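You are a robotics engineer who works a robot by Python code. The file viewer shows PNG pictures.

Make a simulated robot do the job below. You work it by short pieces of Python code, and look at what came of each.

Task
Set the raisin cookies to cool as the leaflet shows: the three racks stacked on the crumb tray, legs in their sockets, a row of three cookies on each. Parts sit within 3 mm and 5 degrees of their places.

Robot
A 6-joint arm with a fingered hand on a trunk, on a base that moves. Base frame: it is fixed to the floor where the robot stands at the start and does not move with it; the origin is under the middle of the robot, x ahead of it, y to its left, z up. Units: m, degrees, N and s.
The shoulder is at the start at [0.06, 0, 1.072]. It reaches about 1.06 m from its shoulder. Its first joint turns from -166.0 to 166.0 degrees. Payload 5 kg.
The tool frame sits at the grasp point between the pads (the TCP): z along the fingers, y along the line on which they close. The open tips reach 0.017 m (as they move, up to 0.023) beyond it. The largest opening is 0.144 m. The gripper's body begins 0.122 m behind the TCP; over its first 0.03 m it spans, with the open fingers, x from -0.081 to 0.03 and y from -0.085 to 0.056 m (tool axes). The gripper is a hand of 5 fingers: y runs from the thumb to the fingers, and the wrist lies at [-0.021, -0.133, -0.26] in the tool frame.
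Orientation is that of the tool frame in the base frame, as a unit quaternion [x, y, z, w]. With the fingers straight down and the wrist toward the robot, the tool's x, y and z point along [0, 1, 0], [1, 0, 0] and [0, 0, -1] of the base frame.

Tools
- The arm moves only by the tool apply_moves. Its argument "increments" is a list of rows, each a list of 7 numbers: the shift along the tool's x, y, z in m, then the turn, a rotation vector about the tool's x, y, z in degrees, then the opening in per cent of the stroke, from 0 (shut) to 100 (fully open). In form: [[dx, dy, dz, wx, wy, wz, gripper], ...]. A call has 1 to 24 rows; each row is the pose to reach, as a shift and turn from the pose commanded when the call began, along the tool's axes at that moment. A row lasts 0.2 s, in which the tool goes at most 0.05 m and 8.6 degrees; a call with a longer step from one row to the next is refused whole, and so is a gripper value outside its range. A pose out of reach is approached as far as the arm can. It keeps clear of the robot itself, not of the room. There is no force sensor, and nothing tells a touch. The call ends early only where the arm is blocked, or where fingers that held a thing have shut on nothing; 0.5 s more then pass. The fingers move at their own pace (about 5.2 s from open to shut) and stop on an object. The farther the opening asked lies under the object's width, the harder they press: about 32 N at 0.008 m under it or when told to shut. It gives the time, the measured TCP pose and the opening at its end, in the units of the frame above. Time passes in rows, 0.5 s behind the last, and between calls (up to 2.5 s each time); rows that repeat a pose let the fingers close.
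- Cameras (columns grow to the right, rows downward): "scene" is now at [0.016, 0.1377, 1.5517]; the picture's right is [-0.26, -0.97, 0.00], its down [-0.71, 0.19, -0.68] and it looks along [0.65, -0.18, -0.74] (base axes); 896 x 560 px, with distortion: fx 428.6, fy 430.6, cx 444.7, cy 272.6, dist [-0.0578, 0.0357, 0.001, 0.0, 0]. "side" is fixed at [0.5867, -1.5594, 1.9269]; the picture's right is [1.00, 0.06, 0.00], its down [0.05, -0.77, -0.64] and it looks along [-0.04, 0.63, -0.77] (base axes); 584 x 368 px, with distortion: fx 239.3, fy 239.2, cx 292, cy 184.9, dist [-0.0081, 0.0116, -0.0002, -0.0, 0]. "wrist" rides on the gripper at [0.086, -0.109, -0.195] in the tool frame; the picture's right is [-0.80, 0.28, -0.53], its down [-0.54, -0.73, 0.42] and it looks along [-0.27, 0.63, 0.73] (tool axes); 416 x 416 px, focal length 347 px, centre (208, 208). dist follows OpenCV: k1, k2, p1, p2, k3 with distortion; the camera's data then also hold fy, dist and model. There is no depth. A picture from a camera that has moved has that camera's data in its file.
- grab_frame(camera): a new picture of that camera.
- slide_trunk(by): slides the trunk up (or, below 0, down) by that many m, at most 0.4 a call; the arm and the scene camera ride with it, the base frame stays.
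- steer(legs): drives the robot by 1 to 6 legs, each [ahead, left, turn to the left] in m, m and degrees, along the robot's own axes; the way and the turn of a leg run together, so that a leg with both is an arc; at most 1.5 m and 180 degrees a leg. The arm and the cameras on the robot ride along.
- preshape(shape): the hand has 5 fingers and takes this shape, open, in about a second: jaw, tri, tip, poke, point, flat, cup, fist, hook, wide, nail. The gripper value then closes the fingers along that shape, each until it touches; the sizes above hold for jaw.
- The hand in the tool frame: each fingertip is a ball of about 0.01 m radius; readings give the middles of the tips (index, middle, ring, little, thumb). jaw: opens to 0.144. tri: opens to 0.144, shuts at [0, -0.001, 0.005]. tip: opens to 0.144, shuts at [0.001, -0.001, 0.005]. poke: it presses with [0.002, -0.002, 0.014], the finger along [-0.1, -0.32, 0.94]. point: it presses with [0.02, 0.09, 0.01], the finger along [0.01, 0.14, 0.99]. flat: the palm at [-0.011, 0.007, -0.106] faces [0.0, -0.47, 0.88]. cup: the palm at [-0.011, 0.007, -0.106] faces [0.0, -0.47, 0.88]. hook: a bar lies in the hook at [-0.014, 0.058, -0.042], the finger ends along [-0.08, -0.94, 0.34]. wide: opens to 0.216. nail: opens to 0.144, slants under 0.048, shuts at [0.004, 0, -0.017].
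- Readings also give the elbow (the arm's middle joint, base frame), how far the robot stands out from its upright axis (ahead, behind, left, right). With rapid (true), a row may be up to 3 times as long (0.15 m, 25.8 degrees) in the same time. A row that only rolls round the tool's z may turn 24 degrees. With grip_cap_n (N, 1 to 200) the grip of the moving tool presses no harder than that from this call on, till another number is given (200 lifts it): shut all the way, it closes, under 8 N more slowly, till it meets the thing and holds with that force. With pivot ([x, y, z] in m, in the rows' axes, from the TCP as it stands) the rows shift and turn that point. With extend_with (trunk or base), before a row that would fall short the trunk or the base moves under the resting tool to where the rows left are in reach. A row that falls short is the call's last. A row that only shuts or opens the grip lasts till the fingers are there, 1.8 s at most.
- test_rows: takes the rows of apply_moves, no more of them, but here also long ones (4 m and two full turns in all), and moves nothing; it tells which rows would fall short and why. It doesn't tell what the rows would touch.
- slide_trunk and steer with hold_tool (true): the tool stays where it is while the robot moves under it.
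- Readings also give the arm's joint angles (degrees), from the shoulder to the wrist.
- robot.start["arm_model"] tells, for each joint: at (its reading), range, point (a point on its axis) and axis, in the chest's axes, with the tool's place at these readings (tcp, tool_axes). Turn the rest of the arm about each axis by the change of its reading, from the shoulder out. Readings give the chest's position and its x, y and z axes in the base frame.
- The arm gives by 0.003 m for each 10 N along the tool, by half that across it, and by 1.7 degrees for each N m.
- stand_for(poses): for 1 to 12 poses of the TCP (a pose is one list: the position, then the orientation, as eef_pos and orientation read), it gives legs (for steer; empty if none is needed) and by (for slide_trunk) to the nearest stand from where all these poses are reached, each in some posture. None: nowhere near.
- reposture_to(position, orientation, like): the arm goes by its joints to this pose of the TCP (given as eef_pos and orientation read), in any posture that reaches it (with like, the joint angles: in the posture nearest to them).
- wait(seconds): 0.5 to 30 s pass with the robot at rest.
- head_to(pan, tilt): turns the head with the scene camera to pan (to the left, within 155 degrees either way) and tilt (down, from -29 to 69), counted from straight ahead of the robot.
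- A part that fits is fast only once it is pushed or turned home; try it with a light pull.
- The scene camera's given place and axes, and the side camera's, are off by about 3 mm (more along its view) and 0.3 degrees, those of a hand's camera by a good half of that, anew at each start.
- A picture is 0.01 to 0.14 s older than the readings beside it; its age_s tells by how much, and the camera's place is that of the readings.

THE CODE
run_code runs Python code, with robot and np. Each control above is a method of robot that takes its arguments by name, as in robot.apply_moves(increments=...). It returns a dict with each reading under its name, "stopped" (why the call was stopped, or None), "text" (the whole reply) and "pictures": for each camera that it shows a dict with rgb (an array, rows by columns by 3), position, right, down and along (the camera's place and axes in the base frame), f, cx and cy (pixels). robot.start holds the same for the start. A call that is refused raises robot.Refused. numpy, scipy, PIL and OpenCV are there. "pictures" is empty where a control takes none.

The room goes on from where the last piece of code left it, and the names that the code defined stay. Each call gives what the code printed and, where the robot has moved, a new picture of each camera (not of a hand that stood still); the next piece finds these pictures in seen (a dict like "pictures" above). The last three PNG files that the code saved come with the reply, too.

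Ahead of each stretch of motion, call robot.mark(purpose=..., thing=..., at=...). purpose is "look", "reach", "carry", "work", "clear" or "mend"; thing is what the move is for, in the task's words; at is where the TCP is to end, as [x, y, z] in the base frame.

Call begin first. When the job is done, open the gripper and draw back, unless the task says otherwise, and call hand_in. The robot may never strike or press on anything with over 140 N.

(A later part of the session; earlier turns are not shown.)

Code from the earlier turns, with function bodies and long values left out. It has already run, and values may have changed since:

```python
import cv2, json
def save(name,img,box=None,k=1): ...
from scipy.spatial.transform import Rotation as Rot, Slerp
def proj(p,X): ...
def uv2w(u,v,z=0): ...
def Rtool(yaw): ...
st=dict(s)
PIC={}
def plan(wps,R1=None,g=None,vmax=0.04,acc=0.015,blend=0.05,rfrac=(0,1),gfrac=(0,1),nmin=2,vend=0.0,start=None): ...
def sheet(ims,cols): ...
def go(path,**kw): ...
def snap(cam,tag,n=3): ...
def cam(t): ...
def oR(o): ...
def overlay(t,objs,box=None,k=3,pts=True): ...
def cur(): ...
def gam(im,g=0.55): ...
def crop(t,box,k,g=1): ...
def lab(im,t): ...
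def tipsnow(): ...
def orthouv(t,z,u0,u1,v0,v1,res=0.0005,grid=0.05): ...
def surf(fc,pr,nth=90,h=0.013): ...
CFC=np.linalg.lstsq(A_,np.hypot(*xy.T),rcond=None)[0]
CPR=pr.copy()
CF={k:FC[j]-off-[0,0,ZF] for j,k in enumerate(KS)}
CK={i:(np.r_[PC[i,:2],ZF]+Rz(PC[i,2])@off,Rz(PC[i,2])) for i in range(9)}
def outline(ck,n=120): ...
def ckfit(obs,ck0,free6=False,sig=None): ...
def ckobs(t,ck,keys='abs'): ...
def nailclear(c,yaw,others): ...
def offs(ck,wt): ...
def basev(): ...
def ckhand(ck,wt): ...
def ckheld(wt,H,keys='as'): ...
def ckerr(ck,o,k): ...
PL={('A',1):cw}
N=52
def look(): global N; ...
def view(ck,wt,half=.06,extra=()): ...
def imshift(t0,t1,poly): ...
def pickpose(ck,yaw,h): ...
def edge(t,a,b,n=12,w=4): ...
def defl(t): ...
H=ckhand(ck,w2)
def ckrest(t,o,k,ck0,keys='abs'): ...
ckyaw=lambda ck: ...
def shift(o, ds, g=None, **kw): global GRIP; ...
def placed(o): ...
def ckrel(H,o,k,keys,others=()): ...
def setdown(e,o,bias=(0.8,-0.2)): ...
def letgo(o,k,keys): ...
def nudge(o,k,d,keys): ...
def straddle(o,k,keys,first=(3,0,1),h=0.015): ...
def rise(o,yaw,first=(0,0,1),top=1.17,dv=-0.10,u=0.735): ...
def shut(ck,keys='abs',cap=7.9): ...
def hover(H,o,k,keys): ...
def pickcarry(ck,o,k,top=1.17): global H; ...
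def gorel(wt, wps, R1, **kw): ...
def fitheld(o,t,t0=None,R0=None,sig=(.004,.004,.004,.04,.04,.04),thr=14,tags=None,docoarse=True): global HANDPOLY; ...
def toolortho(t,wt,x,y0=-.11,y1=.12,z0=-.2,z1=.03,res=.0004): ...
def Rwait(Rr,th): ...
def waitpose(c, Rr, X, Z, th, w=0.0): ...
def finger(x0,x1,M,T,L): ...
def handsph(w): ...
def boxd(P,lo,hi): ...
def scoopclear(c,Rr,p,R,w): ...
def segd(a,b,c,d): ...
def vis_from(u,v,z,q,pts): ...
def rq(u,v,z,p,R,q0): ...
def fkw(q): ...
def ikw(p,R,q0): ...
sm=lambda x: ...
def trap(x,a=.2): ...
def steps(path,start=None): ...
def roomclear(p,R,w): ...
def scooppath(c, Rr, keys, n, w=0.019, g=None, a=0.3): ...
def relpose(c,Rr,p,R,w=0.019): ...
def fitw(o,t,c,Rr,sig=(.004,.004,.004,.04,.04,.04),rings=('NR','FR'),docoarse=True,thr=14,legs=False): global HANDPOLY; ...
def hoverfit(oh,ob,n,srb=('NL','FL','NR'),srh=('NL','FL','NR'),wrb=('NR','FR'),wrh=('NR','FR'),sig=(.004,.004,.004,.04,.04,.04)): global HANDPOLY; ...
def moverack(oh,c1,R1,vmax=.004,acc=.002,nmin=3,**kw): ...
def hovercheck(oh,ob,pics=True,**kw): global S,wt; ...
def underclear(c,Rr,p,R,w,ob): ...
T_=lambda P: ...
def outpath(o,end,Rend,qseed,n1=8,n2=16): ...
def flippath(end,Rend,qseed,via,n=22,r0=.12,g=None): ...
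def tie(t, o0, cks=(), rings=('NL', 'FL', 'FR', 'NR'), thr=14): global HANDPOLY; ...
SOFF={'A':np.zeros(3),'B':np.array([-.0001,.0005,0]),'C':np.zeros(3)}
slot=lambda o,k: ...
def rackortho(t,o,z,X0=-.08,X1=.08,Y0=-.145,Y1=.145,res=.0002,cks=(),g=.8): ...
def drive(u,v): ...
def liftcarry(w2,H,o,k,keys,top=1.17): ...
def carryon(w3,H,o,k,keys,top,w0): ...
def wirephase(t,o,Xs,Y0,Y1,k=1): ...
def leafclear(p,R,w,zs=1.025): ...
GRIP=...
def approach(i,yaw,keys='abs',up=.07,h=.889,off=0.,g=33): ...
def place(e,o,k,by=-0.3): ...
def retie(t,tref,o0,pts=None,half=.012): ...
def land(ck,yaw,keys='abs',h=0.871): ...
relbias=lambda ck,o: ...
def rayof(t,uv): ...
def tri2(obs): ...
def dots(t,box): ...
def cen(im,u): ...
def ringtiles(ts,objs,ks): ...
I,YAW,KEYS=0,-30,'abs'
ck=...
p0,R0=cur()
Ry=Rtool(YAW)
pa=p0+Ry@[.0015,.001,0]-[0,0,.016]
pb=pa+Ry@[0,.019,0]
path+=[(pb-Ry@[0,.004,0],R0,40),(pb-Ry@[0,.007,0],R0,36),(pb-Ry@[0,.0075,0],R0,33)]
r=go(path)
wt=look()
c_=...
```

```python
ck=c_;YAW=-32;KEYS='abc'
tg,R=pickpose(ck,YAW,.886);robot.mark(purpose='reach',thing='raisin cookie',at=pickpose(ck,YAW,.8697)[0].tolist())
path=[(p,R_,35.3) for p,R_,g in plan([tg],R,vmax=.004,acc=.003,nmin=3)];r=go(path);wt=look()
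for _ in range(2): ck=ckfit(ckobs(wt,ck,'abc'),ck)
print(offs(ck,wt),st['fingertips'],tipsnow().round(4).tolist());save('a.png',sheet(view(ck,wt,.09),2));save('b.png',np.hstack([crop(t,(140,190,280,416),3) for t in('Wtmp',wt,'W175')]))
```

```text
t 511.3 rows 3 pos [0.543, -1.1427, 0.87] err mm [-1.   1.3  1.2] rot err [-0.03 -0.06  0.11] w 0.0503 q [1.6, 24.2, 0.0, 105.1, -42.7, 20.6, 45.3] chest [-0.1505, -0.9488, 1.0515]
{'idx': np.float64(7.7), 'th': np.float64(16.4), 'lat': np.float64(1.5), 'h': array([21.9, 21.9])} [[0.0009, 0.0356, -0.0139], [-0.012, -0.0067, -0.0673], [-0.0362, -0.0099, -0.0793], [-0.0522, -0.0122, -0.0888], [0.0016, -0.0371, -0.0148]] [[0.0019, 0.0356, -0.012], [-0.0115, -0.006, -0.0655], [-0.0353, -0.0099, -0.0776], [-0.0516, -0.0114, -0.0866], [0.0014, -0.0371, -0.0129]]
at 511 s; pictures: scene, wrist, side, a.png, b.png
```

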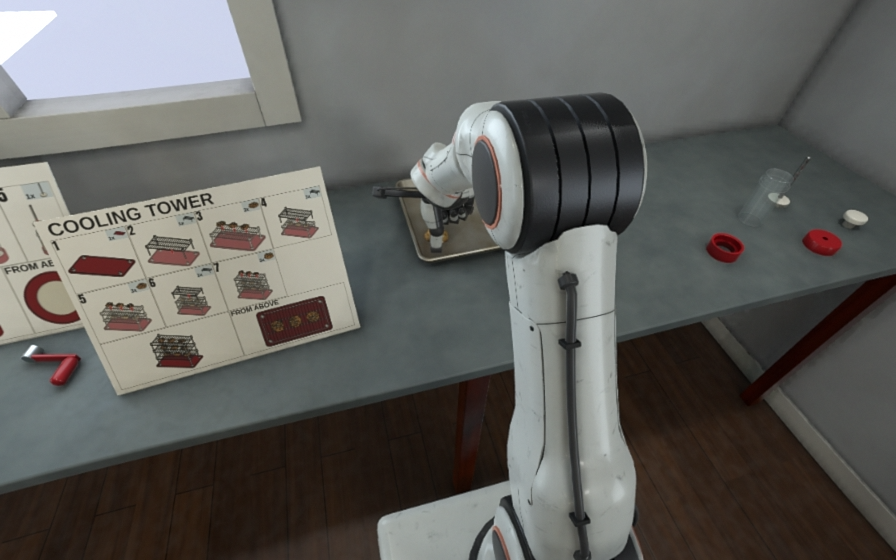

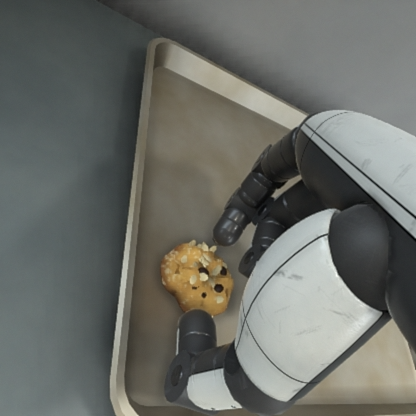

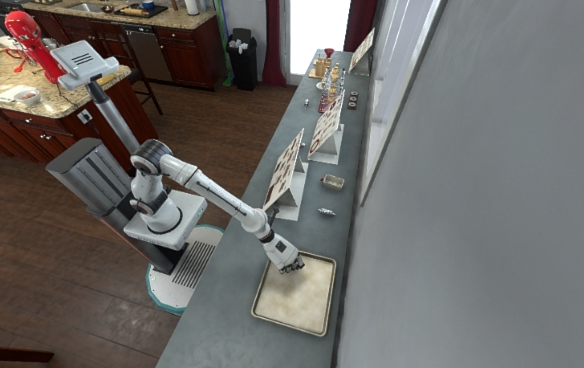

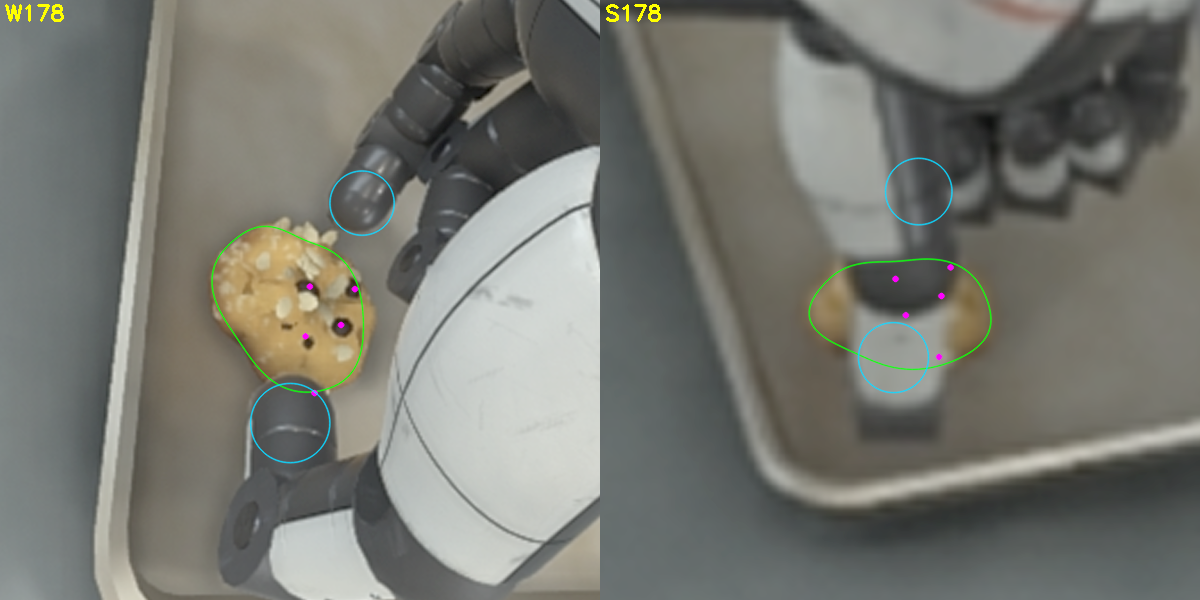

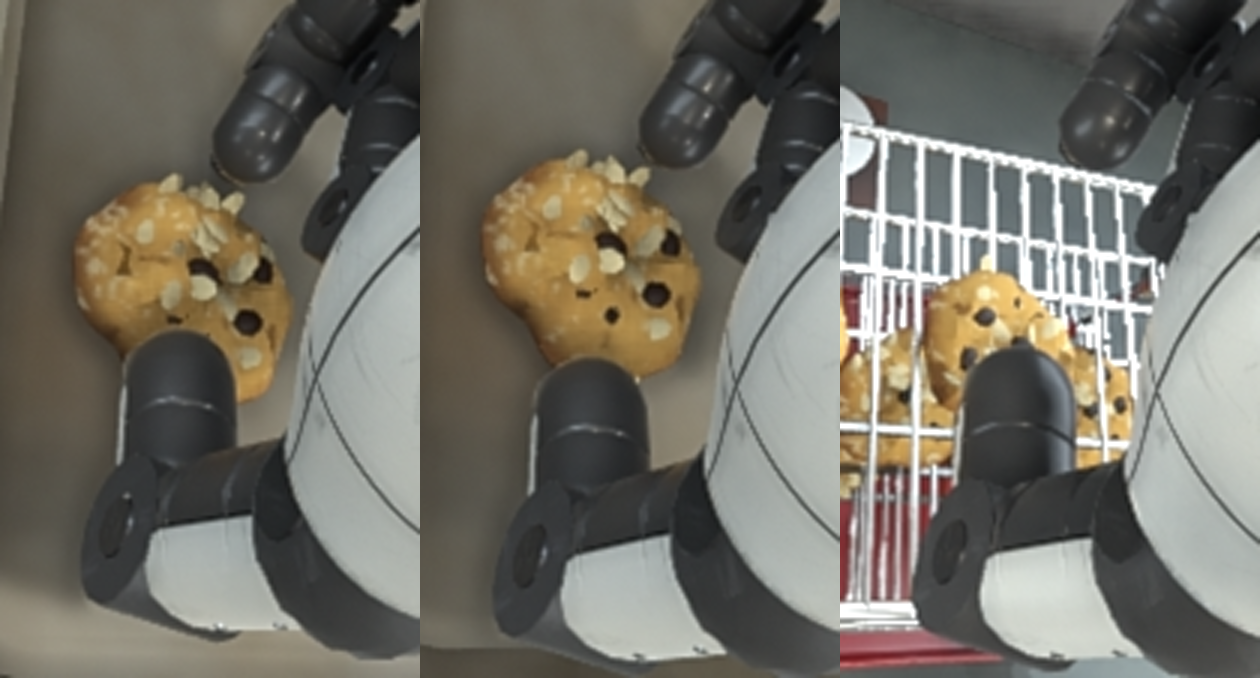

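```python
KEYS='abs'
for _ in range(2): ck=ckfit(ckobs(wt,ck,KEYS),ck)
print(offs(ck,wt),ckyaw(ck))
OFFL,OFFX=0.0005,0.0;DV=-0.08
SOFF['C']=np.array([.0003,.0002,0]);relbias=lambda ck,o:0.6
e=pickcarry(ck,'C',-1,top=1.175)
```

```text
{'idx': np.float64(8.4), 'th': np.float64(15.5), 'lat': np.float64(0.8), 'h': array([21.9, 21.9])} -136.3312649826832
t 512.6 rows 5 pos [0.5457, -1.1429, 0.8594] err mm [2.3 0.  7.5] rot err [-0.1  -0.34  0.05] w 0.0499 q [1.6, 25.6, 0.0, 104.8, -45.2, 19.4, 48.6] chest [-0.1503, -0.9493, 1.0514]
W179 {'idx': np.float64(9.2), 'th': np.float64(13.2), 'lat': np.float64(-0.6), 'h': array([12.5, 13.9])} sag [-0.  -1.5  9.8] [ 0.8 -0.4  0. ]
t 513.9 None w 0.0404 [[0.0026, 0.0297, -0.0179], [-0.0127, -0.0055, -0.0751], [-0.0364, -0.0105, -0.0845], [-0.051, -0.0099, -0.0941], [0.0018, -0.0303, -0.0182]]
W180 {'idx': np.float64(4.1), 'th': np.float64(7.5), 'lat': np.float64(-0.9), 'h': array([13.6, 12.8])} [1.9 0.8 0. ] 0.06
515.2 None 0.039
slip px [[-0.8, 0.4], [-1.7, 0.9], [-0.6, 0.5]]
t 518.1 rows 12 pos [0.5216, -1.1697, 1.1727] err mm [ 0.1 -1.4 -1. ] rot err [-0.13  0.32 -0.12] w 0.039 q [11.1, 11.6, 0.0, 77.9, -6.1, 63.8, -36.0] chest [-0.1491, -0.9494, 1.0511]
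slip px [[0.2, 0.0], [1.4, -2.7], [0.2, -0.1]]
{'stopped': None, 't': 524.4, 'eef_pos': [0.7968, 0.1008, 1.1729], 'orientation': [0.749, 0.662, 0.003, 0.003], 'grip_width': 0.039, 'joint angles': [11.2, 11.5, 0.0, 78.1, -5.8, 63.7, -36.0], 'robot x, y, heading': [0.1177, 0.304, -11.1], 'chest position': [0.1195, 0.3017, 1.0511]}
[0.0564 0.3196]
slip px [[-0.1, 0.0], [4.0, -0.2], [0.1, 0.1]]
t 526.3 rows 7 pos [0.7843, 0.0979, 1.0797] err mm [-1.2  0.7 -0.8] rot err [ 0.3  -0.01 -0.11] w 0.039 q [11.7, 9.6, 0.0, 93.4, 1.0, 47.7, -33.9] chest [0.1192, 0.3028, 1.0511]
W184 tied 37 59 med res 0.35 moved [ 0.9 -1.   0.3] [-0.05  0.25  0.02]
W184 cookie off [-1.4  0.4  8.4]
at 526 s; pictures: scene, wrist, side, a.png
```

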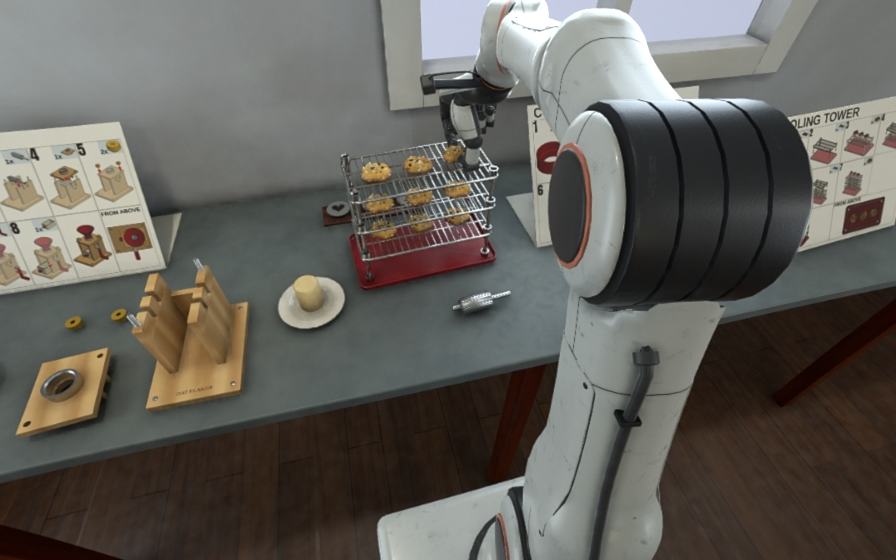

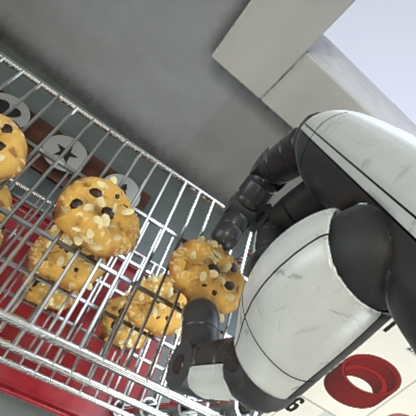

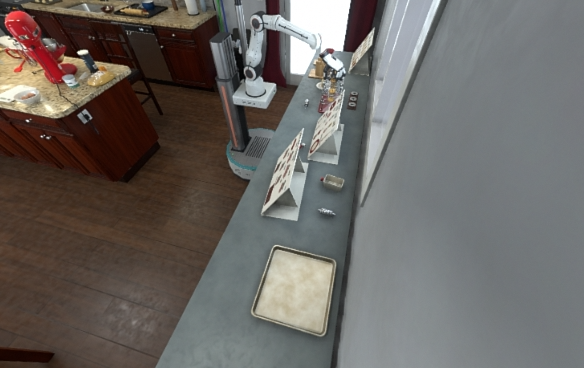

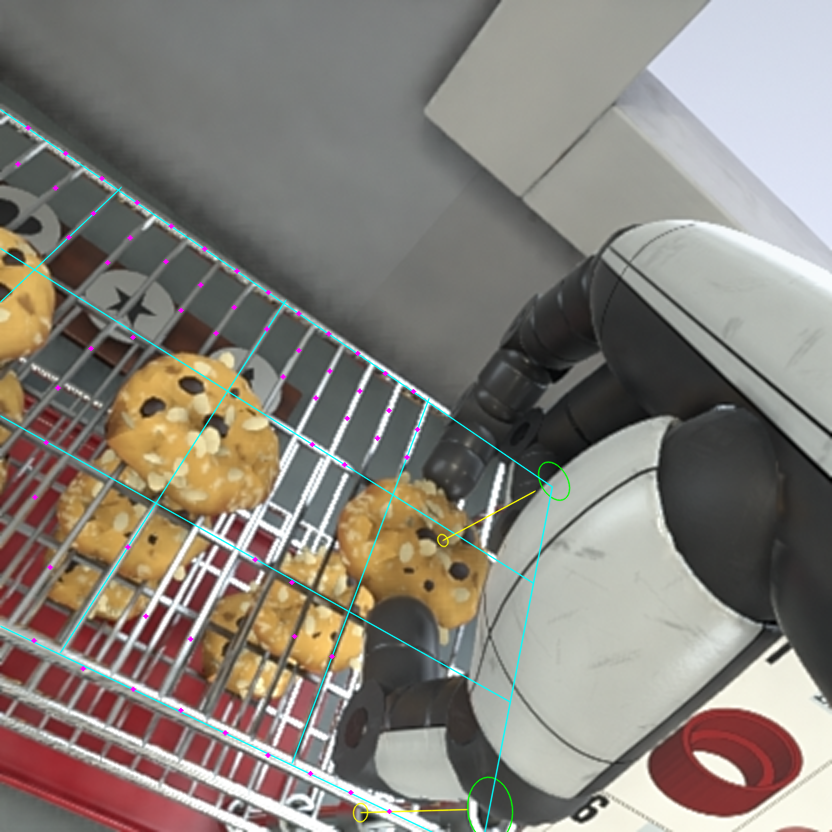

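```python
wt='W%d'%N;KEYS='as'
for ks in('as','acs'):
    c_=ckheld(wt,H,ks);print(ks,ckerr(c_,'C',-1),np.degrees(Rot.from_matrix(c_[1]).as_euler('xyz')).round(1))
ckrest(wt,'C',0,PL[('C',0)],'abc');ckrest(wt,'C',0,PL[('C',0)],'abs')
CKH=ckheld(wt,H,'as');e=ckerr(CKH,'C',-1);relbias=lambda ck,o:0.9
def place(e,o,k,by=0.):
    b=(relbias(CKH,o),by);setdown(e,o,(b[0],by));e=ckrel(H,o,k,KEYS)
    if np.hypot(e[0]-b[0],e[1]-by)>0.8 or e[2]>1.5:
        shift(o,[(b[0]-e[0],by-e[1],min(0,-e[2]+0.3))]);e=ckrel(H,o,k,KEYS)
    if np.hypot(e[0]-b[0],e[1]-by)>1.1 or e[2]>1.8: print('CHECK');return e
    return letgo(o,k,'acs')
e=place(e,'C',-1);print(e)
```

```text
as [-1.2  0.4  8.5] [   0.2   -0.1 -112.6]
acs [-0.9  0.6  8.7] [  -0.    -0.1 -113.2]
   cookie 0 [ 1.2  0.1 -0. ] yaw 46.6
   cookie 0 [ 1. -0.  0.] yaw 46.2
t 527.9 None 0.0391
W185 tied 39 60 med res 0.32 moved [ 0.6 -0.8 -0.5] [-0.03  0.35 -0.11]
W185 cookie off [ 0.5  0.3 -0. ]
t 529.4 None w 0.0443 [[0.0016, 0.0328, -0.0164], [-0.012, -0.0053, -0.0776], [-0.034, -0.0087, -0.0863], [-0.0509, -0.008, -0.0955], [0.0022, -0.0348, -0.0182]]
W186 tied 40 60 med res 0.29 moved [ 0.7 -0.8 -0.7] [-0.03  0.23 -0.02]
   cookie -1 [-0.1  0.9  0. ] yaw -113.0
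{'idx': np.float64(7.7), 'th': np.float64(11.3), 'lat': np.float64(-0.1), 'h': array([12.2, 13.2])}
[-0.1  0.9  0. ]
at 529 s; pictures: scene, wrist, side, a.png, b.png
```

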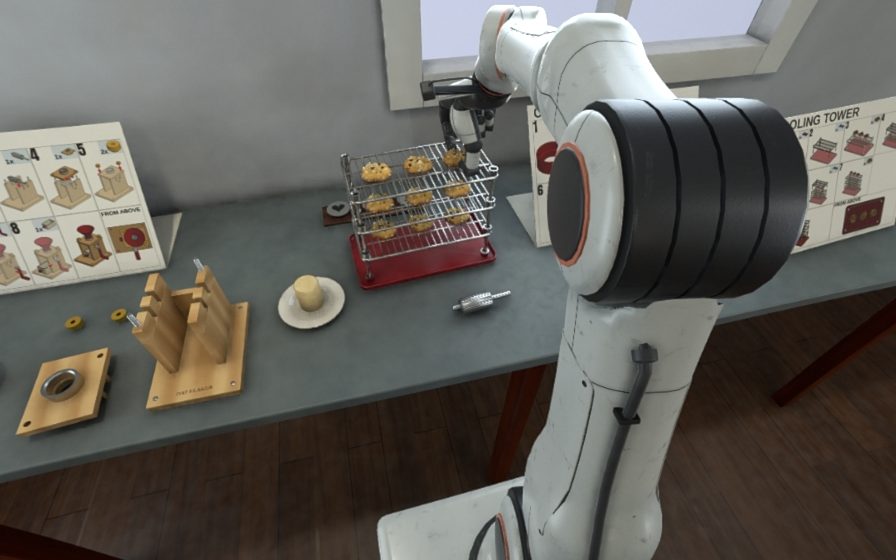

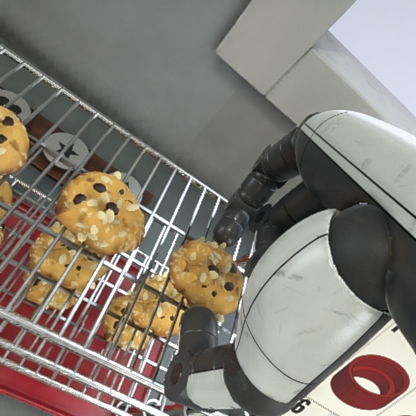

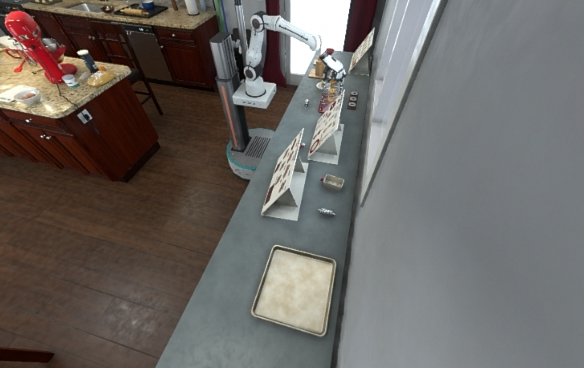

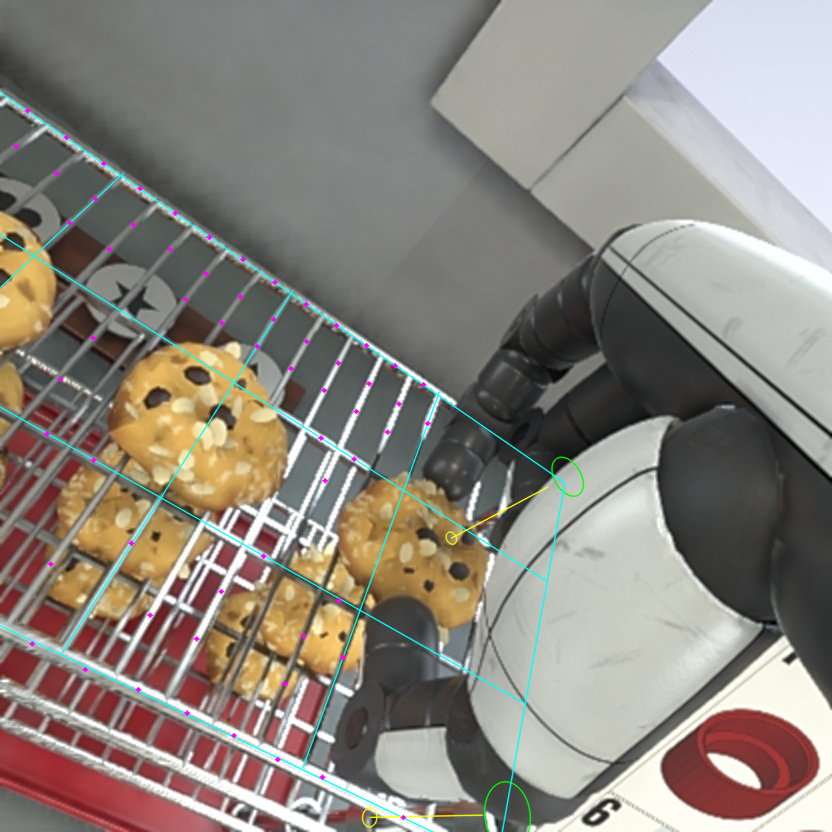

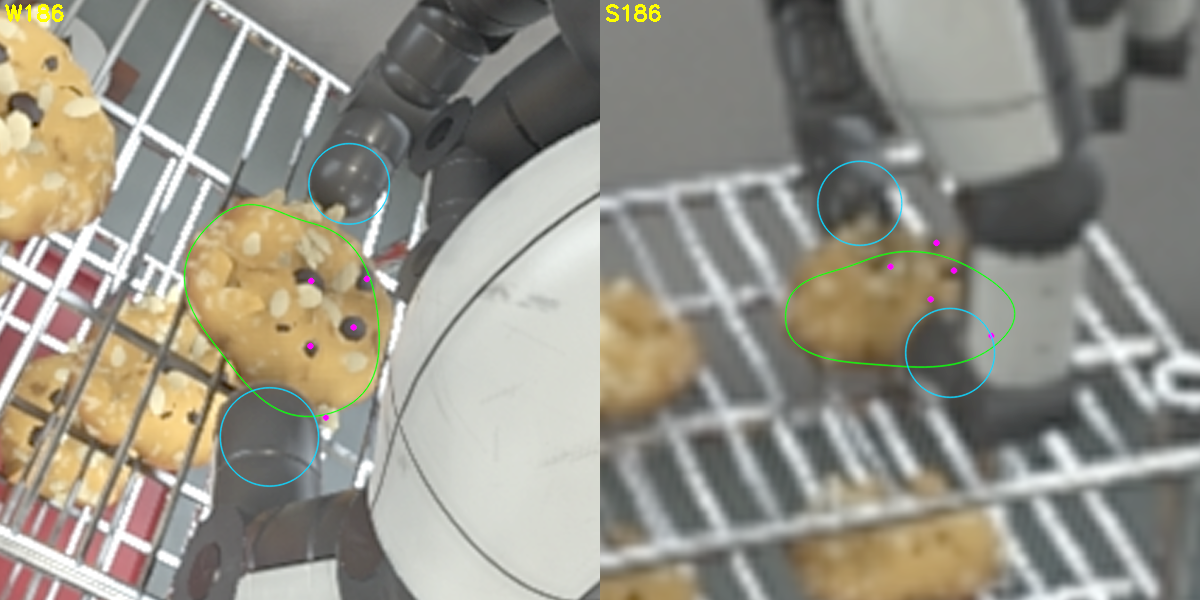

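```python
p0,R0=cur();end=uv2w(.655,.275,1.23);robot.mark(purpose='clear',thing='raisin cookie',at=end.tolist())
p1=p0+oR('C')@[.0003,0,.001]
r=go([(p1,R0,GRIP)]+plan([p1+[0,0,.07],end],g=100,vmax=.03,acc=.006,blend=.035,gfrac=(.4,.8),start=(p1,R0)));wt=look();S='S%d'%N
SOFF={k:np.zeros(3) for k in 'ABC'}
tie(wt,'C',list(PL.values()))
for k in(1,0,-1):
    try: PL[('C',k)]=ckrest(wt,'C',k,PL[('C',k)],'abs')
    except Exception as e_: print(k,'hidden')
save('a.png',rackortho(wt,'C',0,res=.00025))
box=(325,125,525,300);im=overlay(S,['T','A','B','C'],box=box,k=6,pts=False)
for k in PL:
    P=outline(PL[k],90);cv2.polylines(im,[np.round(((proj(cam(S),P)-box[:2]+.5)*6-.5)*16).astype(np.int32)],True,(255,0,255),1,cv2.LINE_AA,4)
save('b.png',im);save('c.png',crop(S,box,6,.85))
```

```text
t 532.7 rows 14 pos [0.6977, 0.1376, 1.2312] err mm [0.5 1.  1. ] rot err [0.   0.18 0.02] w 0.1342 q [11.1, -5.2, 0.0, 89.2, -9.3, 69.7, -35.0] chest [0.1188, 0.3029, 1.0511]
W187 tied 56 88 med res 0.39 moved [ 0.2 -1.5 -0.4] [ 0.31  0.05 -0.26]
   cookie 1 [-0.3 -0.3 -0. ] yaw -96.0
   cookie 0 [1.1 0.2 0. ] yaw 46.2
   cookie -1 [-1.4  1.4 -0. ] yaw -112.1
at 535 s; pictures: scene, wrist, side, a.png, b.png, c.png
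```

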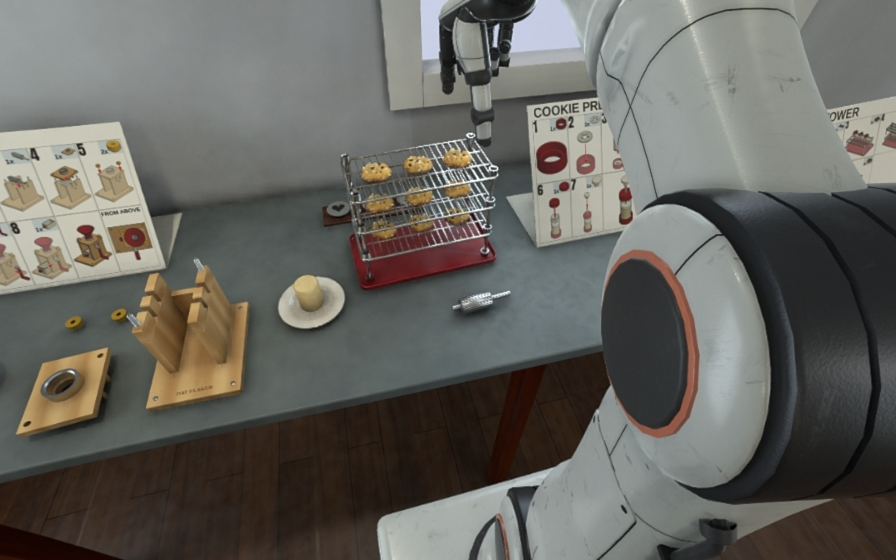

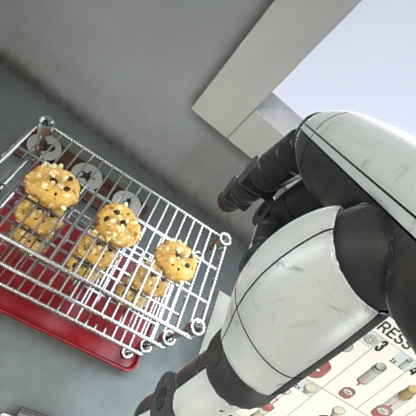

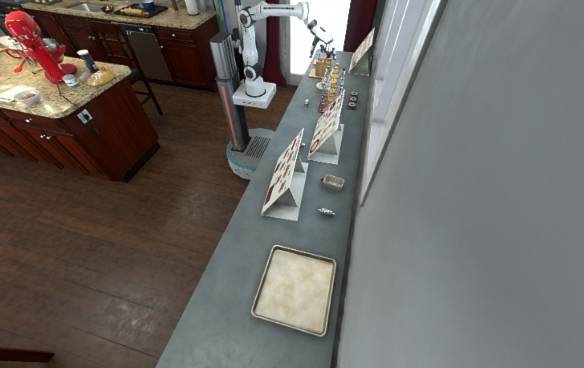

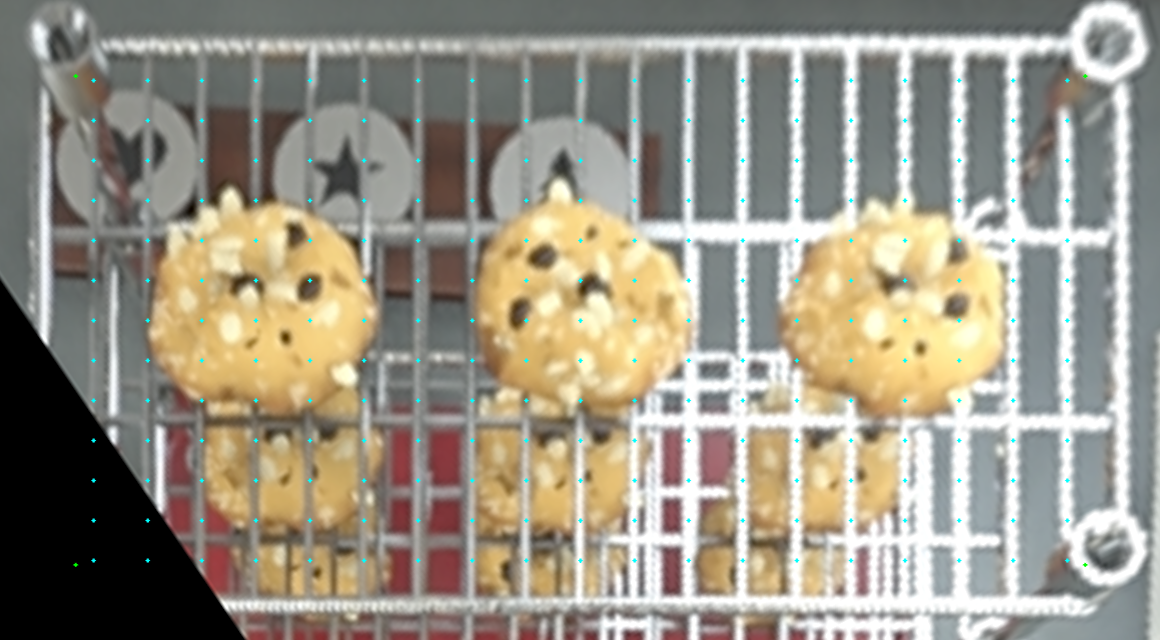

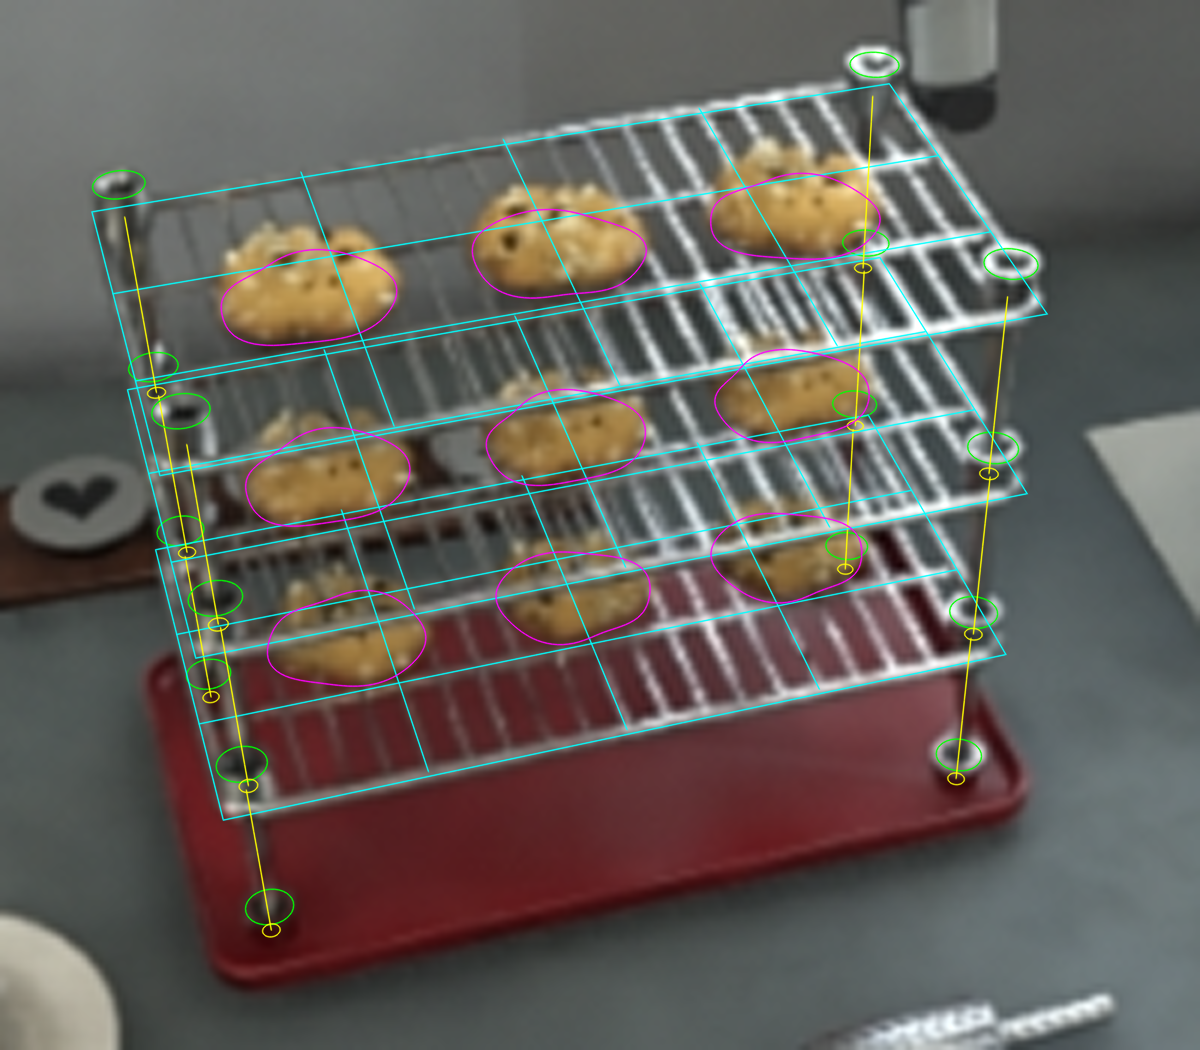

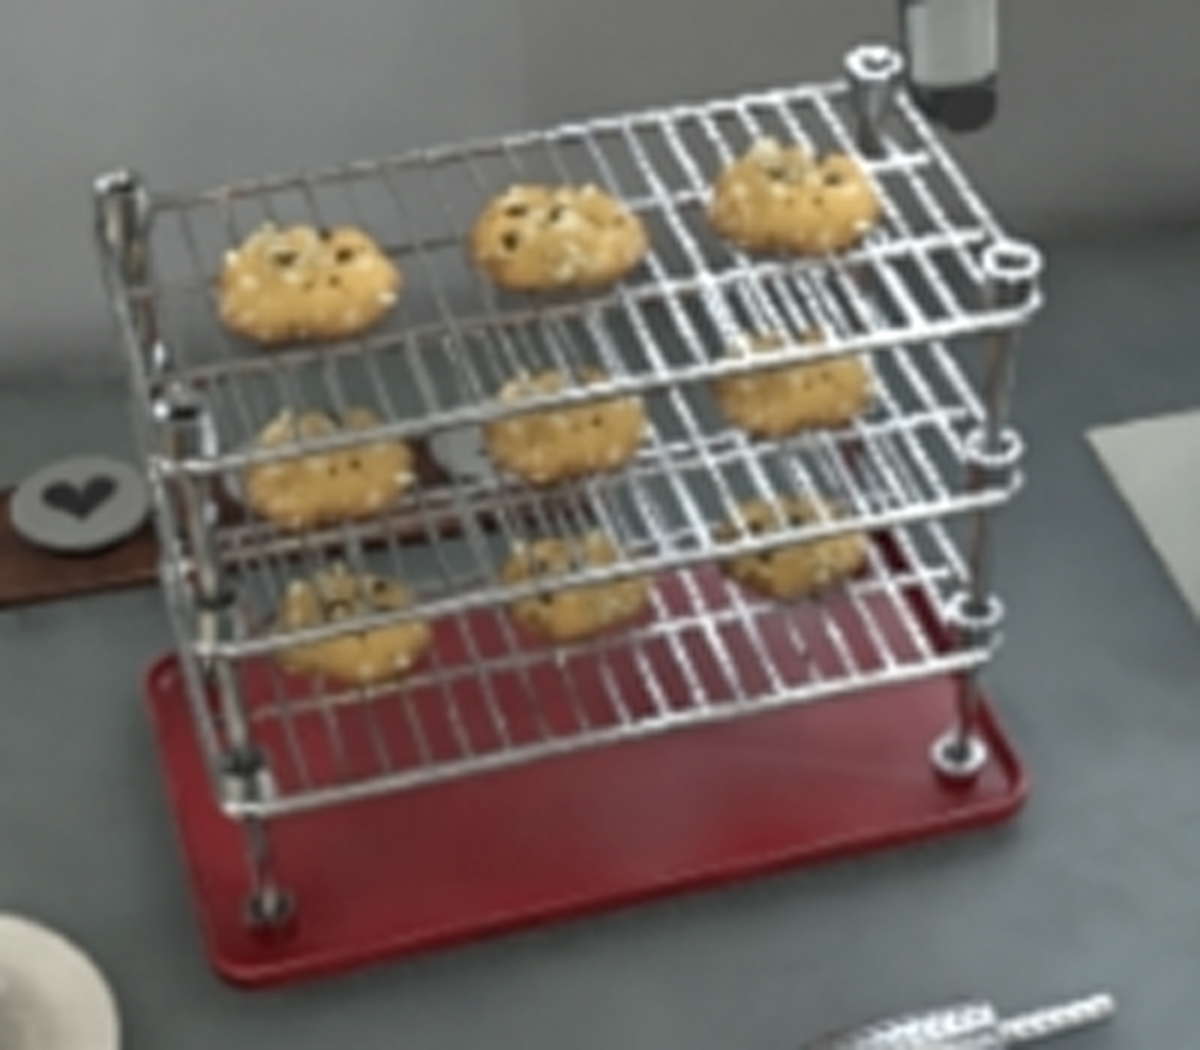

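```python
snap('side','Dend');a0=PIC['D0']['rgb'];a1=PIC['Dend']['rgb']
d=np.abs(a0.astype(float)-a1).mean(2);box=(200,30,400,368)
save('a.png',np.hstack([crop('D0',box,2.3),crop('Dend',box,2.3),cv2.resize(np.repeat(np.clip(d*4,0,255).astype(np.uint8)[box[1]:box[3],box[0]:box[2],None],3,2),None,fx=2.3,fy=2.3)]))
for ks in('as','acs','abcs'): ckrest(wt,'C',-1,PL[('C',-1)],ks)
tie(S,'C',list(PL.values()))
for k,ks in((1,'ac'),(0,'ab'),(-1,'ac')): ckrest(S,'C',k,PL[('C',k)],ks)
print({k:ckerr(v,*k)[:2].tolist() for k,v in PL.items()})
save('b.png',np.hstack([gam(orthouv(t,0.865,0.45,1.02,0.1,0.9,res=0.0012),.7) for t in('S0',S)]))
```

```text
cookie -1 [-1.6  1.7 -0. ] yaw -110.2
   cookie -1 [-0.9  1.9  0. ] yaw -111.7
   cookie -1 [-0.9  1.7  0. ] yaw -113.5
S187 tied 47 53 med res 0.3 moved [0.3 0.1 0.1] [ 0.01 -0.01 -0.12]
   cookie 1 [1.6 1.5 0. ] yaw -103.7
   cookie 0 [1.2 0.6 0. ] yaw 46.5
   cookie -1 [2.4 3.  0. ] yaw -114.1
{('A', 1): [0.7, 0.7], ('A', 0): [0.5, -0.5], ('A', -1): [-0.7, -0.1], ('B', 1): [1.1, 1.2], ('B', 0): [-1.1, 0.7], ('B', -1): [-1.1, 0.9], ('C', 1): [-0.3, -0.3], ('C', 0): [1.1, 0.2], ('C', -1): [-1.4, 1.4]}
at 537 s; pictures: a.png, b.png
```

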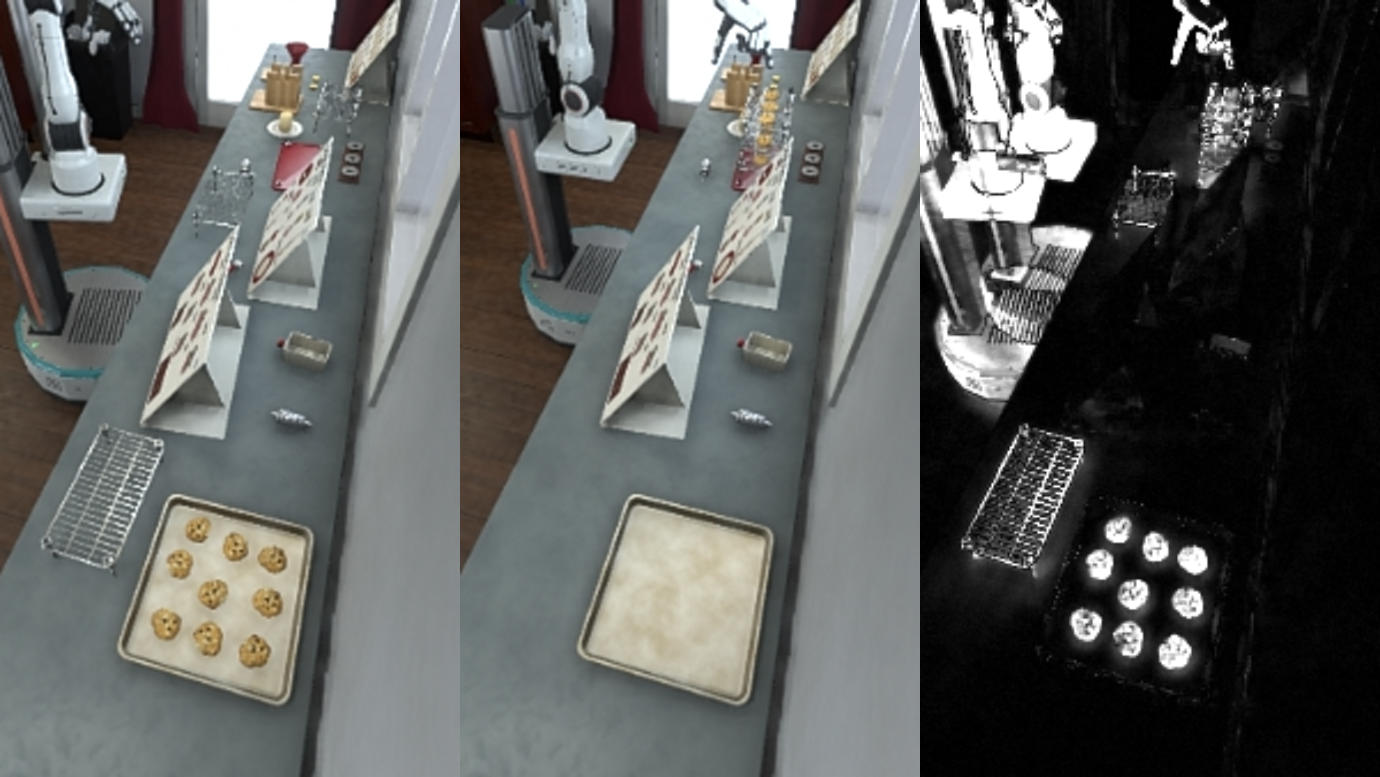

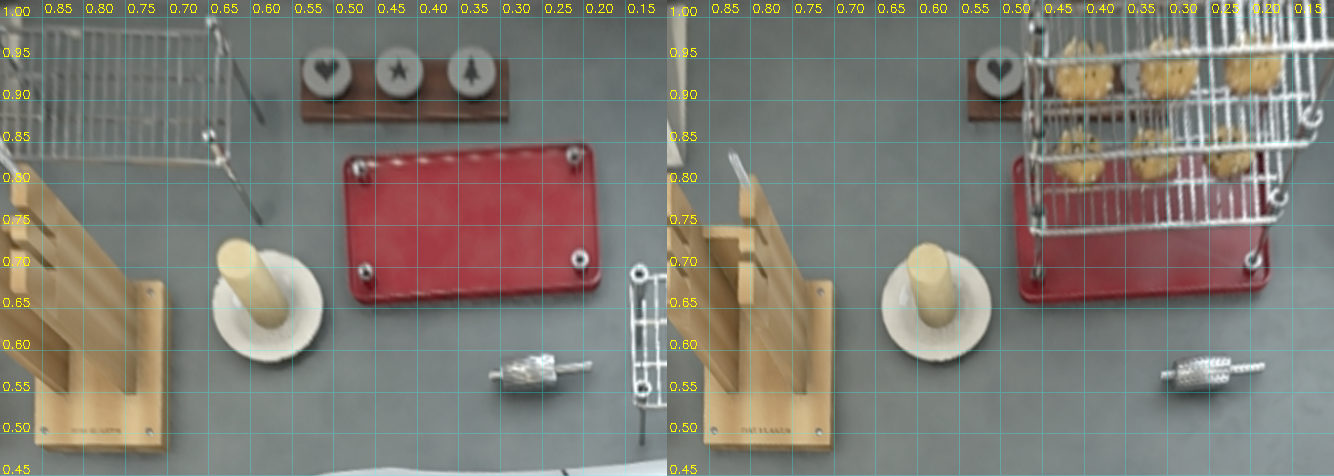

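```python
from scipy.spatial import ConvexHull
def silfit(t,ck):
    c=cam(t);P=np.vstack([s_ for s_ in surf(CFC,CPR)])@ck[1].T+ck[0];uv=proj(c,P);x0,y0=(uv.min(0)-7).astype(int);x1,y1=(uv.max(0)+8).astype(int);k=8
    im=cv2.resize(c['rgb'][y0:y1,x0:x1].astype(np.float32),None,fx=k,fy=k,interpolation=cv2.INTER_CUBIC);return im,((uv-[x0,y0]+.5)*k-.5)
tiles=[]
for t in(wt,S):
    row=[]
    for k in(1,0,-1):
        im,uv=silfit(t,(slot('C',k),PL[('C',k)][1]));im=np.clip(im,0,255).astype(np.uint8).copy();cv2.polylines(im,[np.round(uv[ConvexHull(uv).vertices]*16).astype(np.int32)],True,(0,255,0),1,cv2.LINE_AA,4)
        row.append(lab(cv2.resize(im,(450,420)),'%s ideal place %d'%(t,k)))
    tiles.append(np.hstack(row))
save('a.png',np.vstack(tiles));save('b.png',rackortho(S,'C',0.003,res=.00025))
```

```text
at 537 s; pictures: a.png, b.png
```

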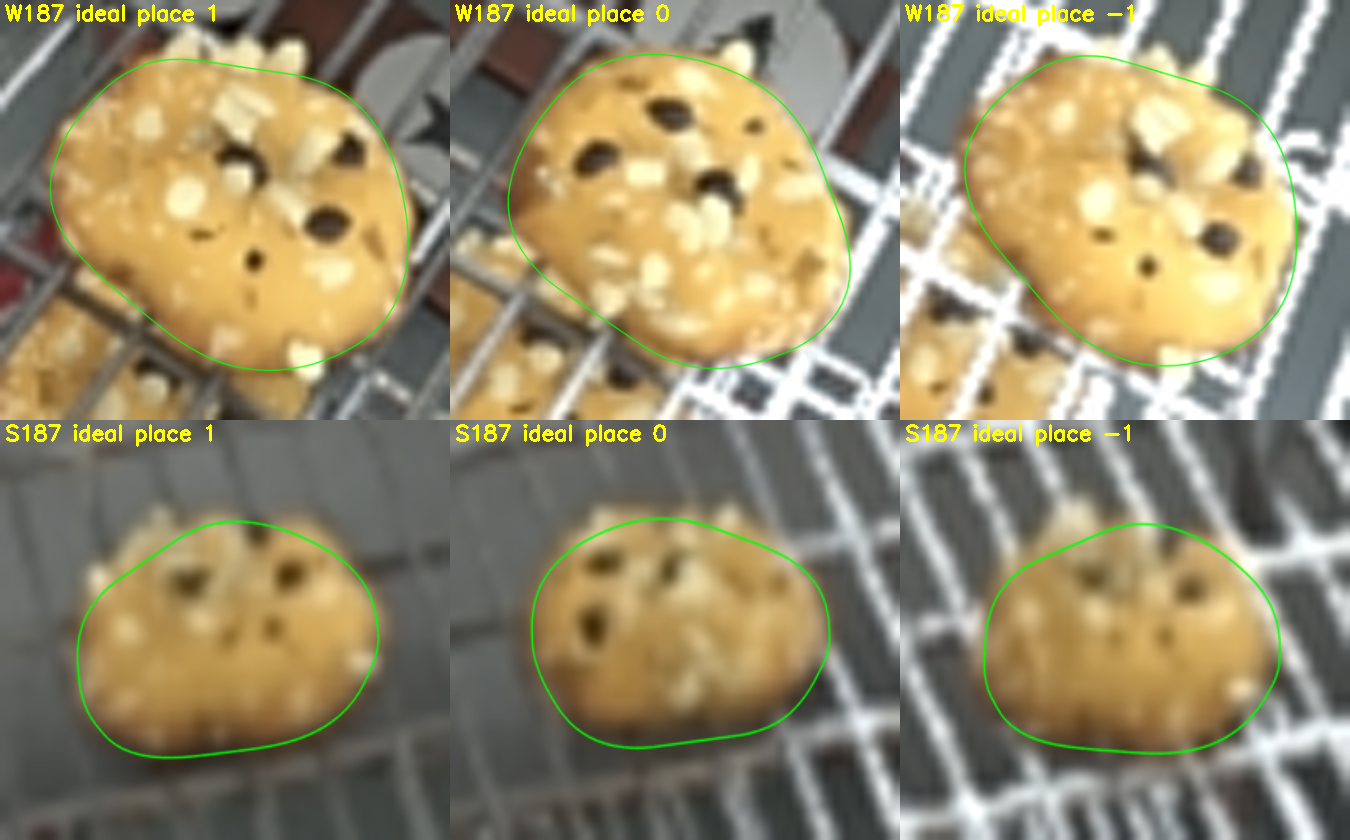

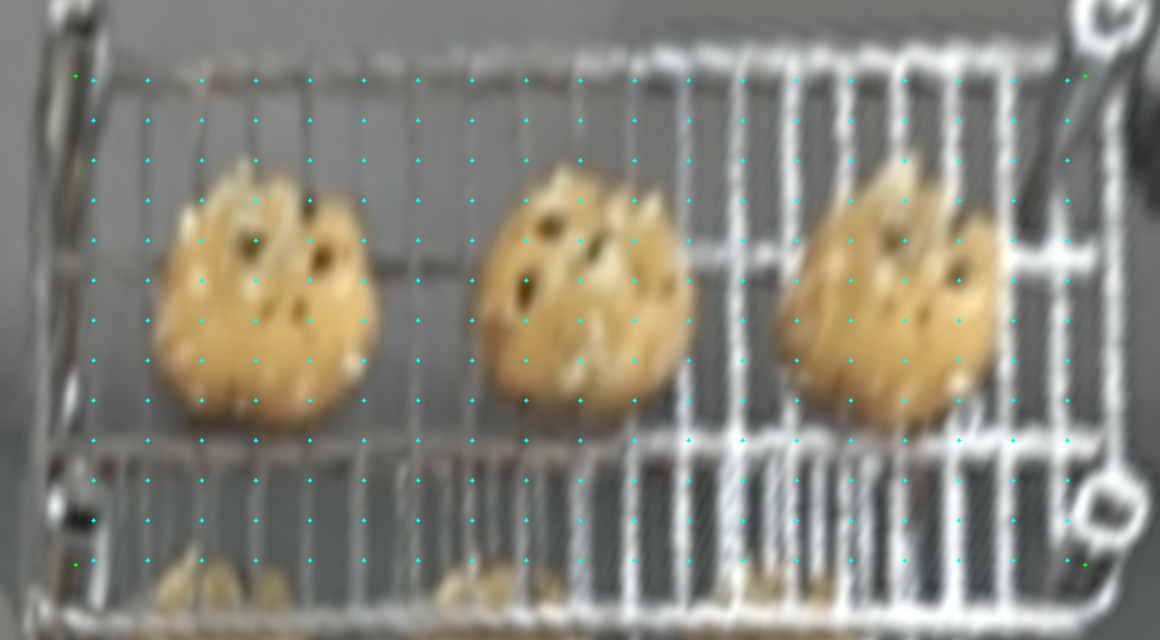

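Request:
hand_in()

```text
Handed in.
```

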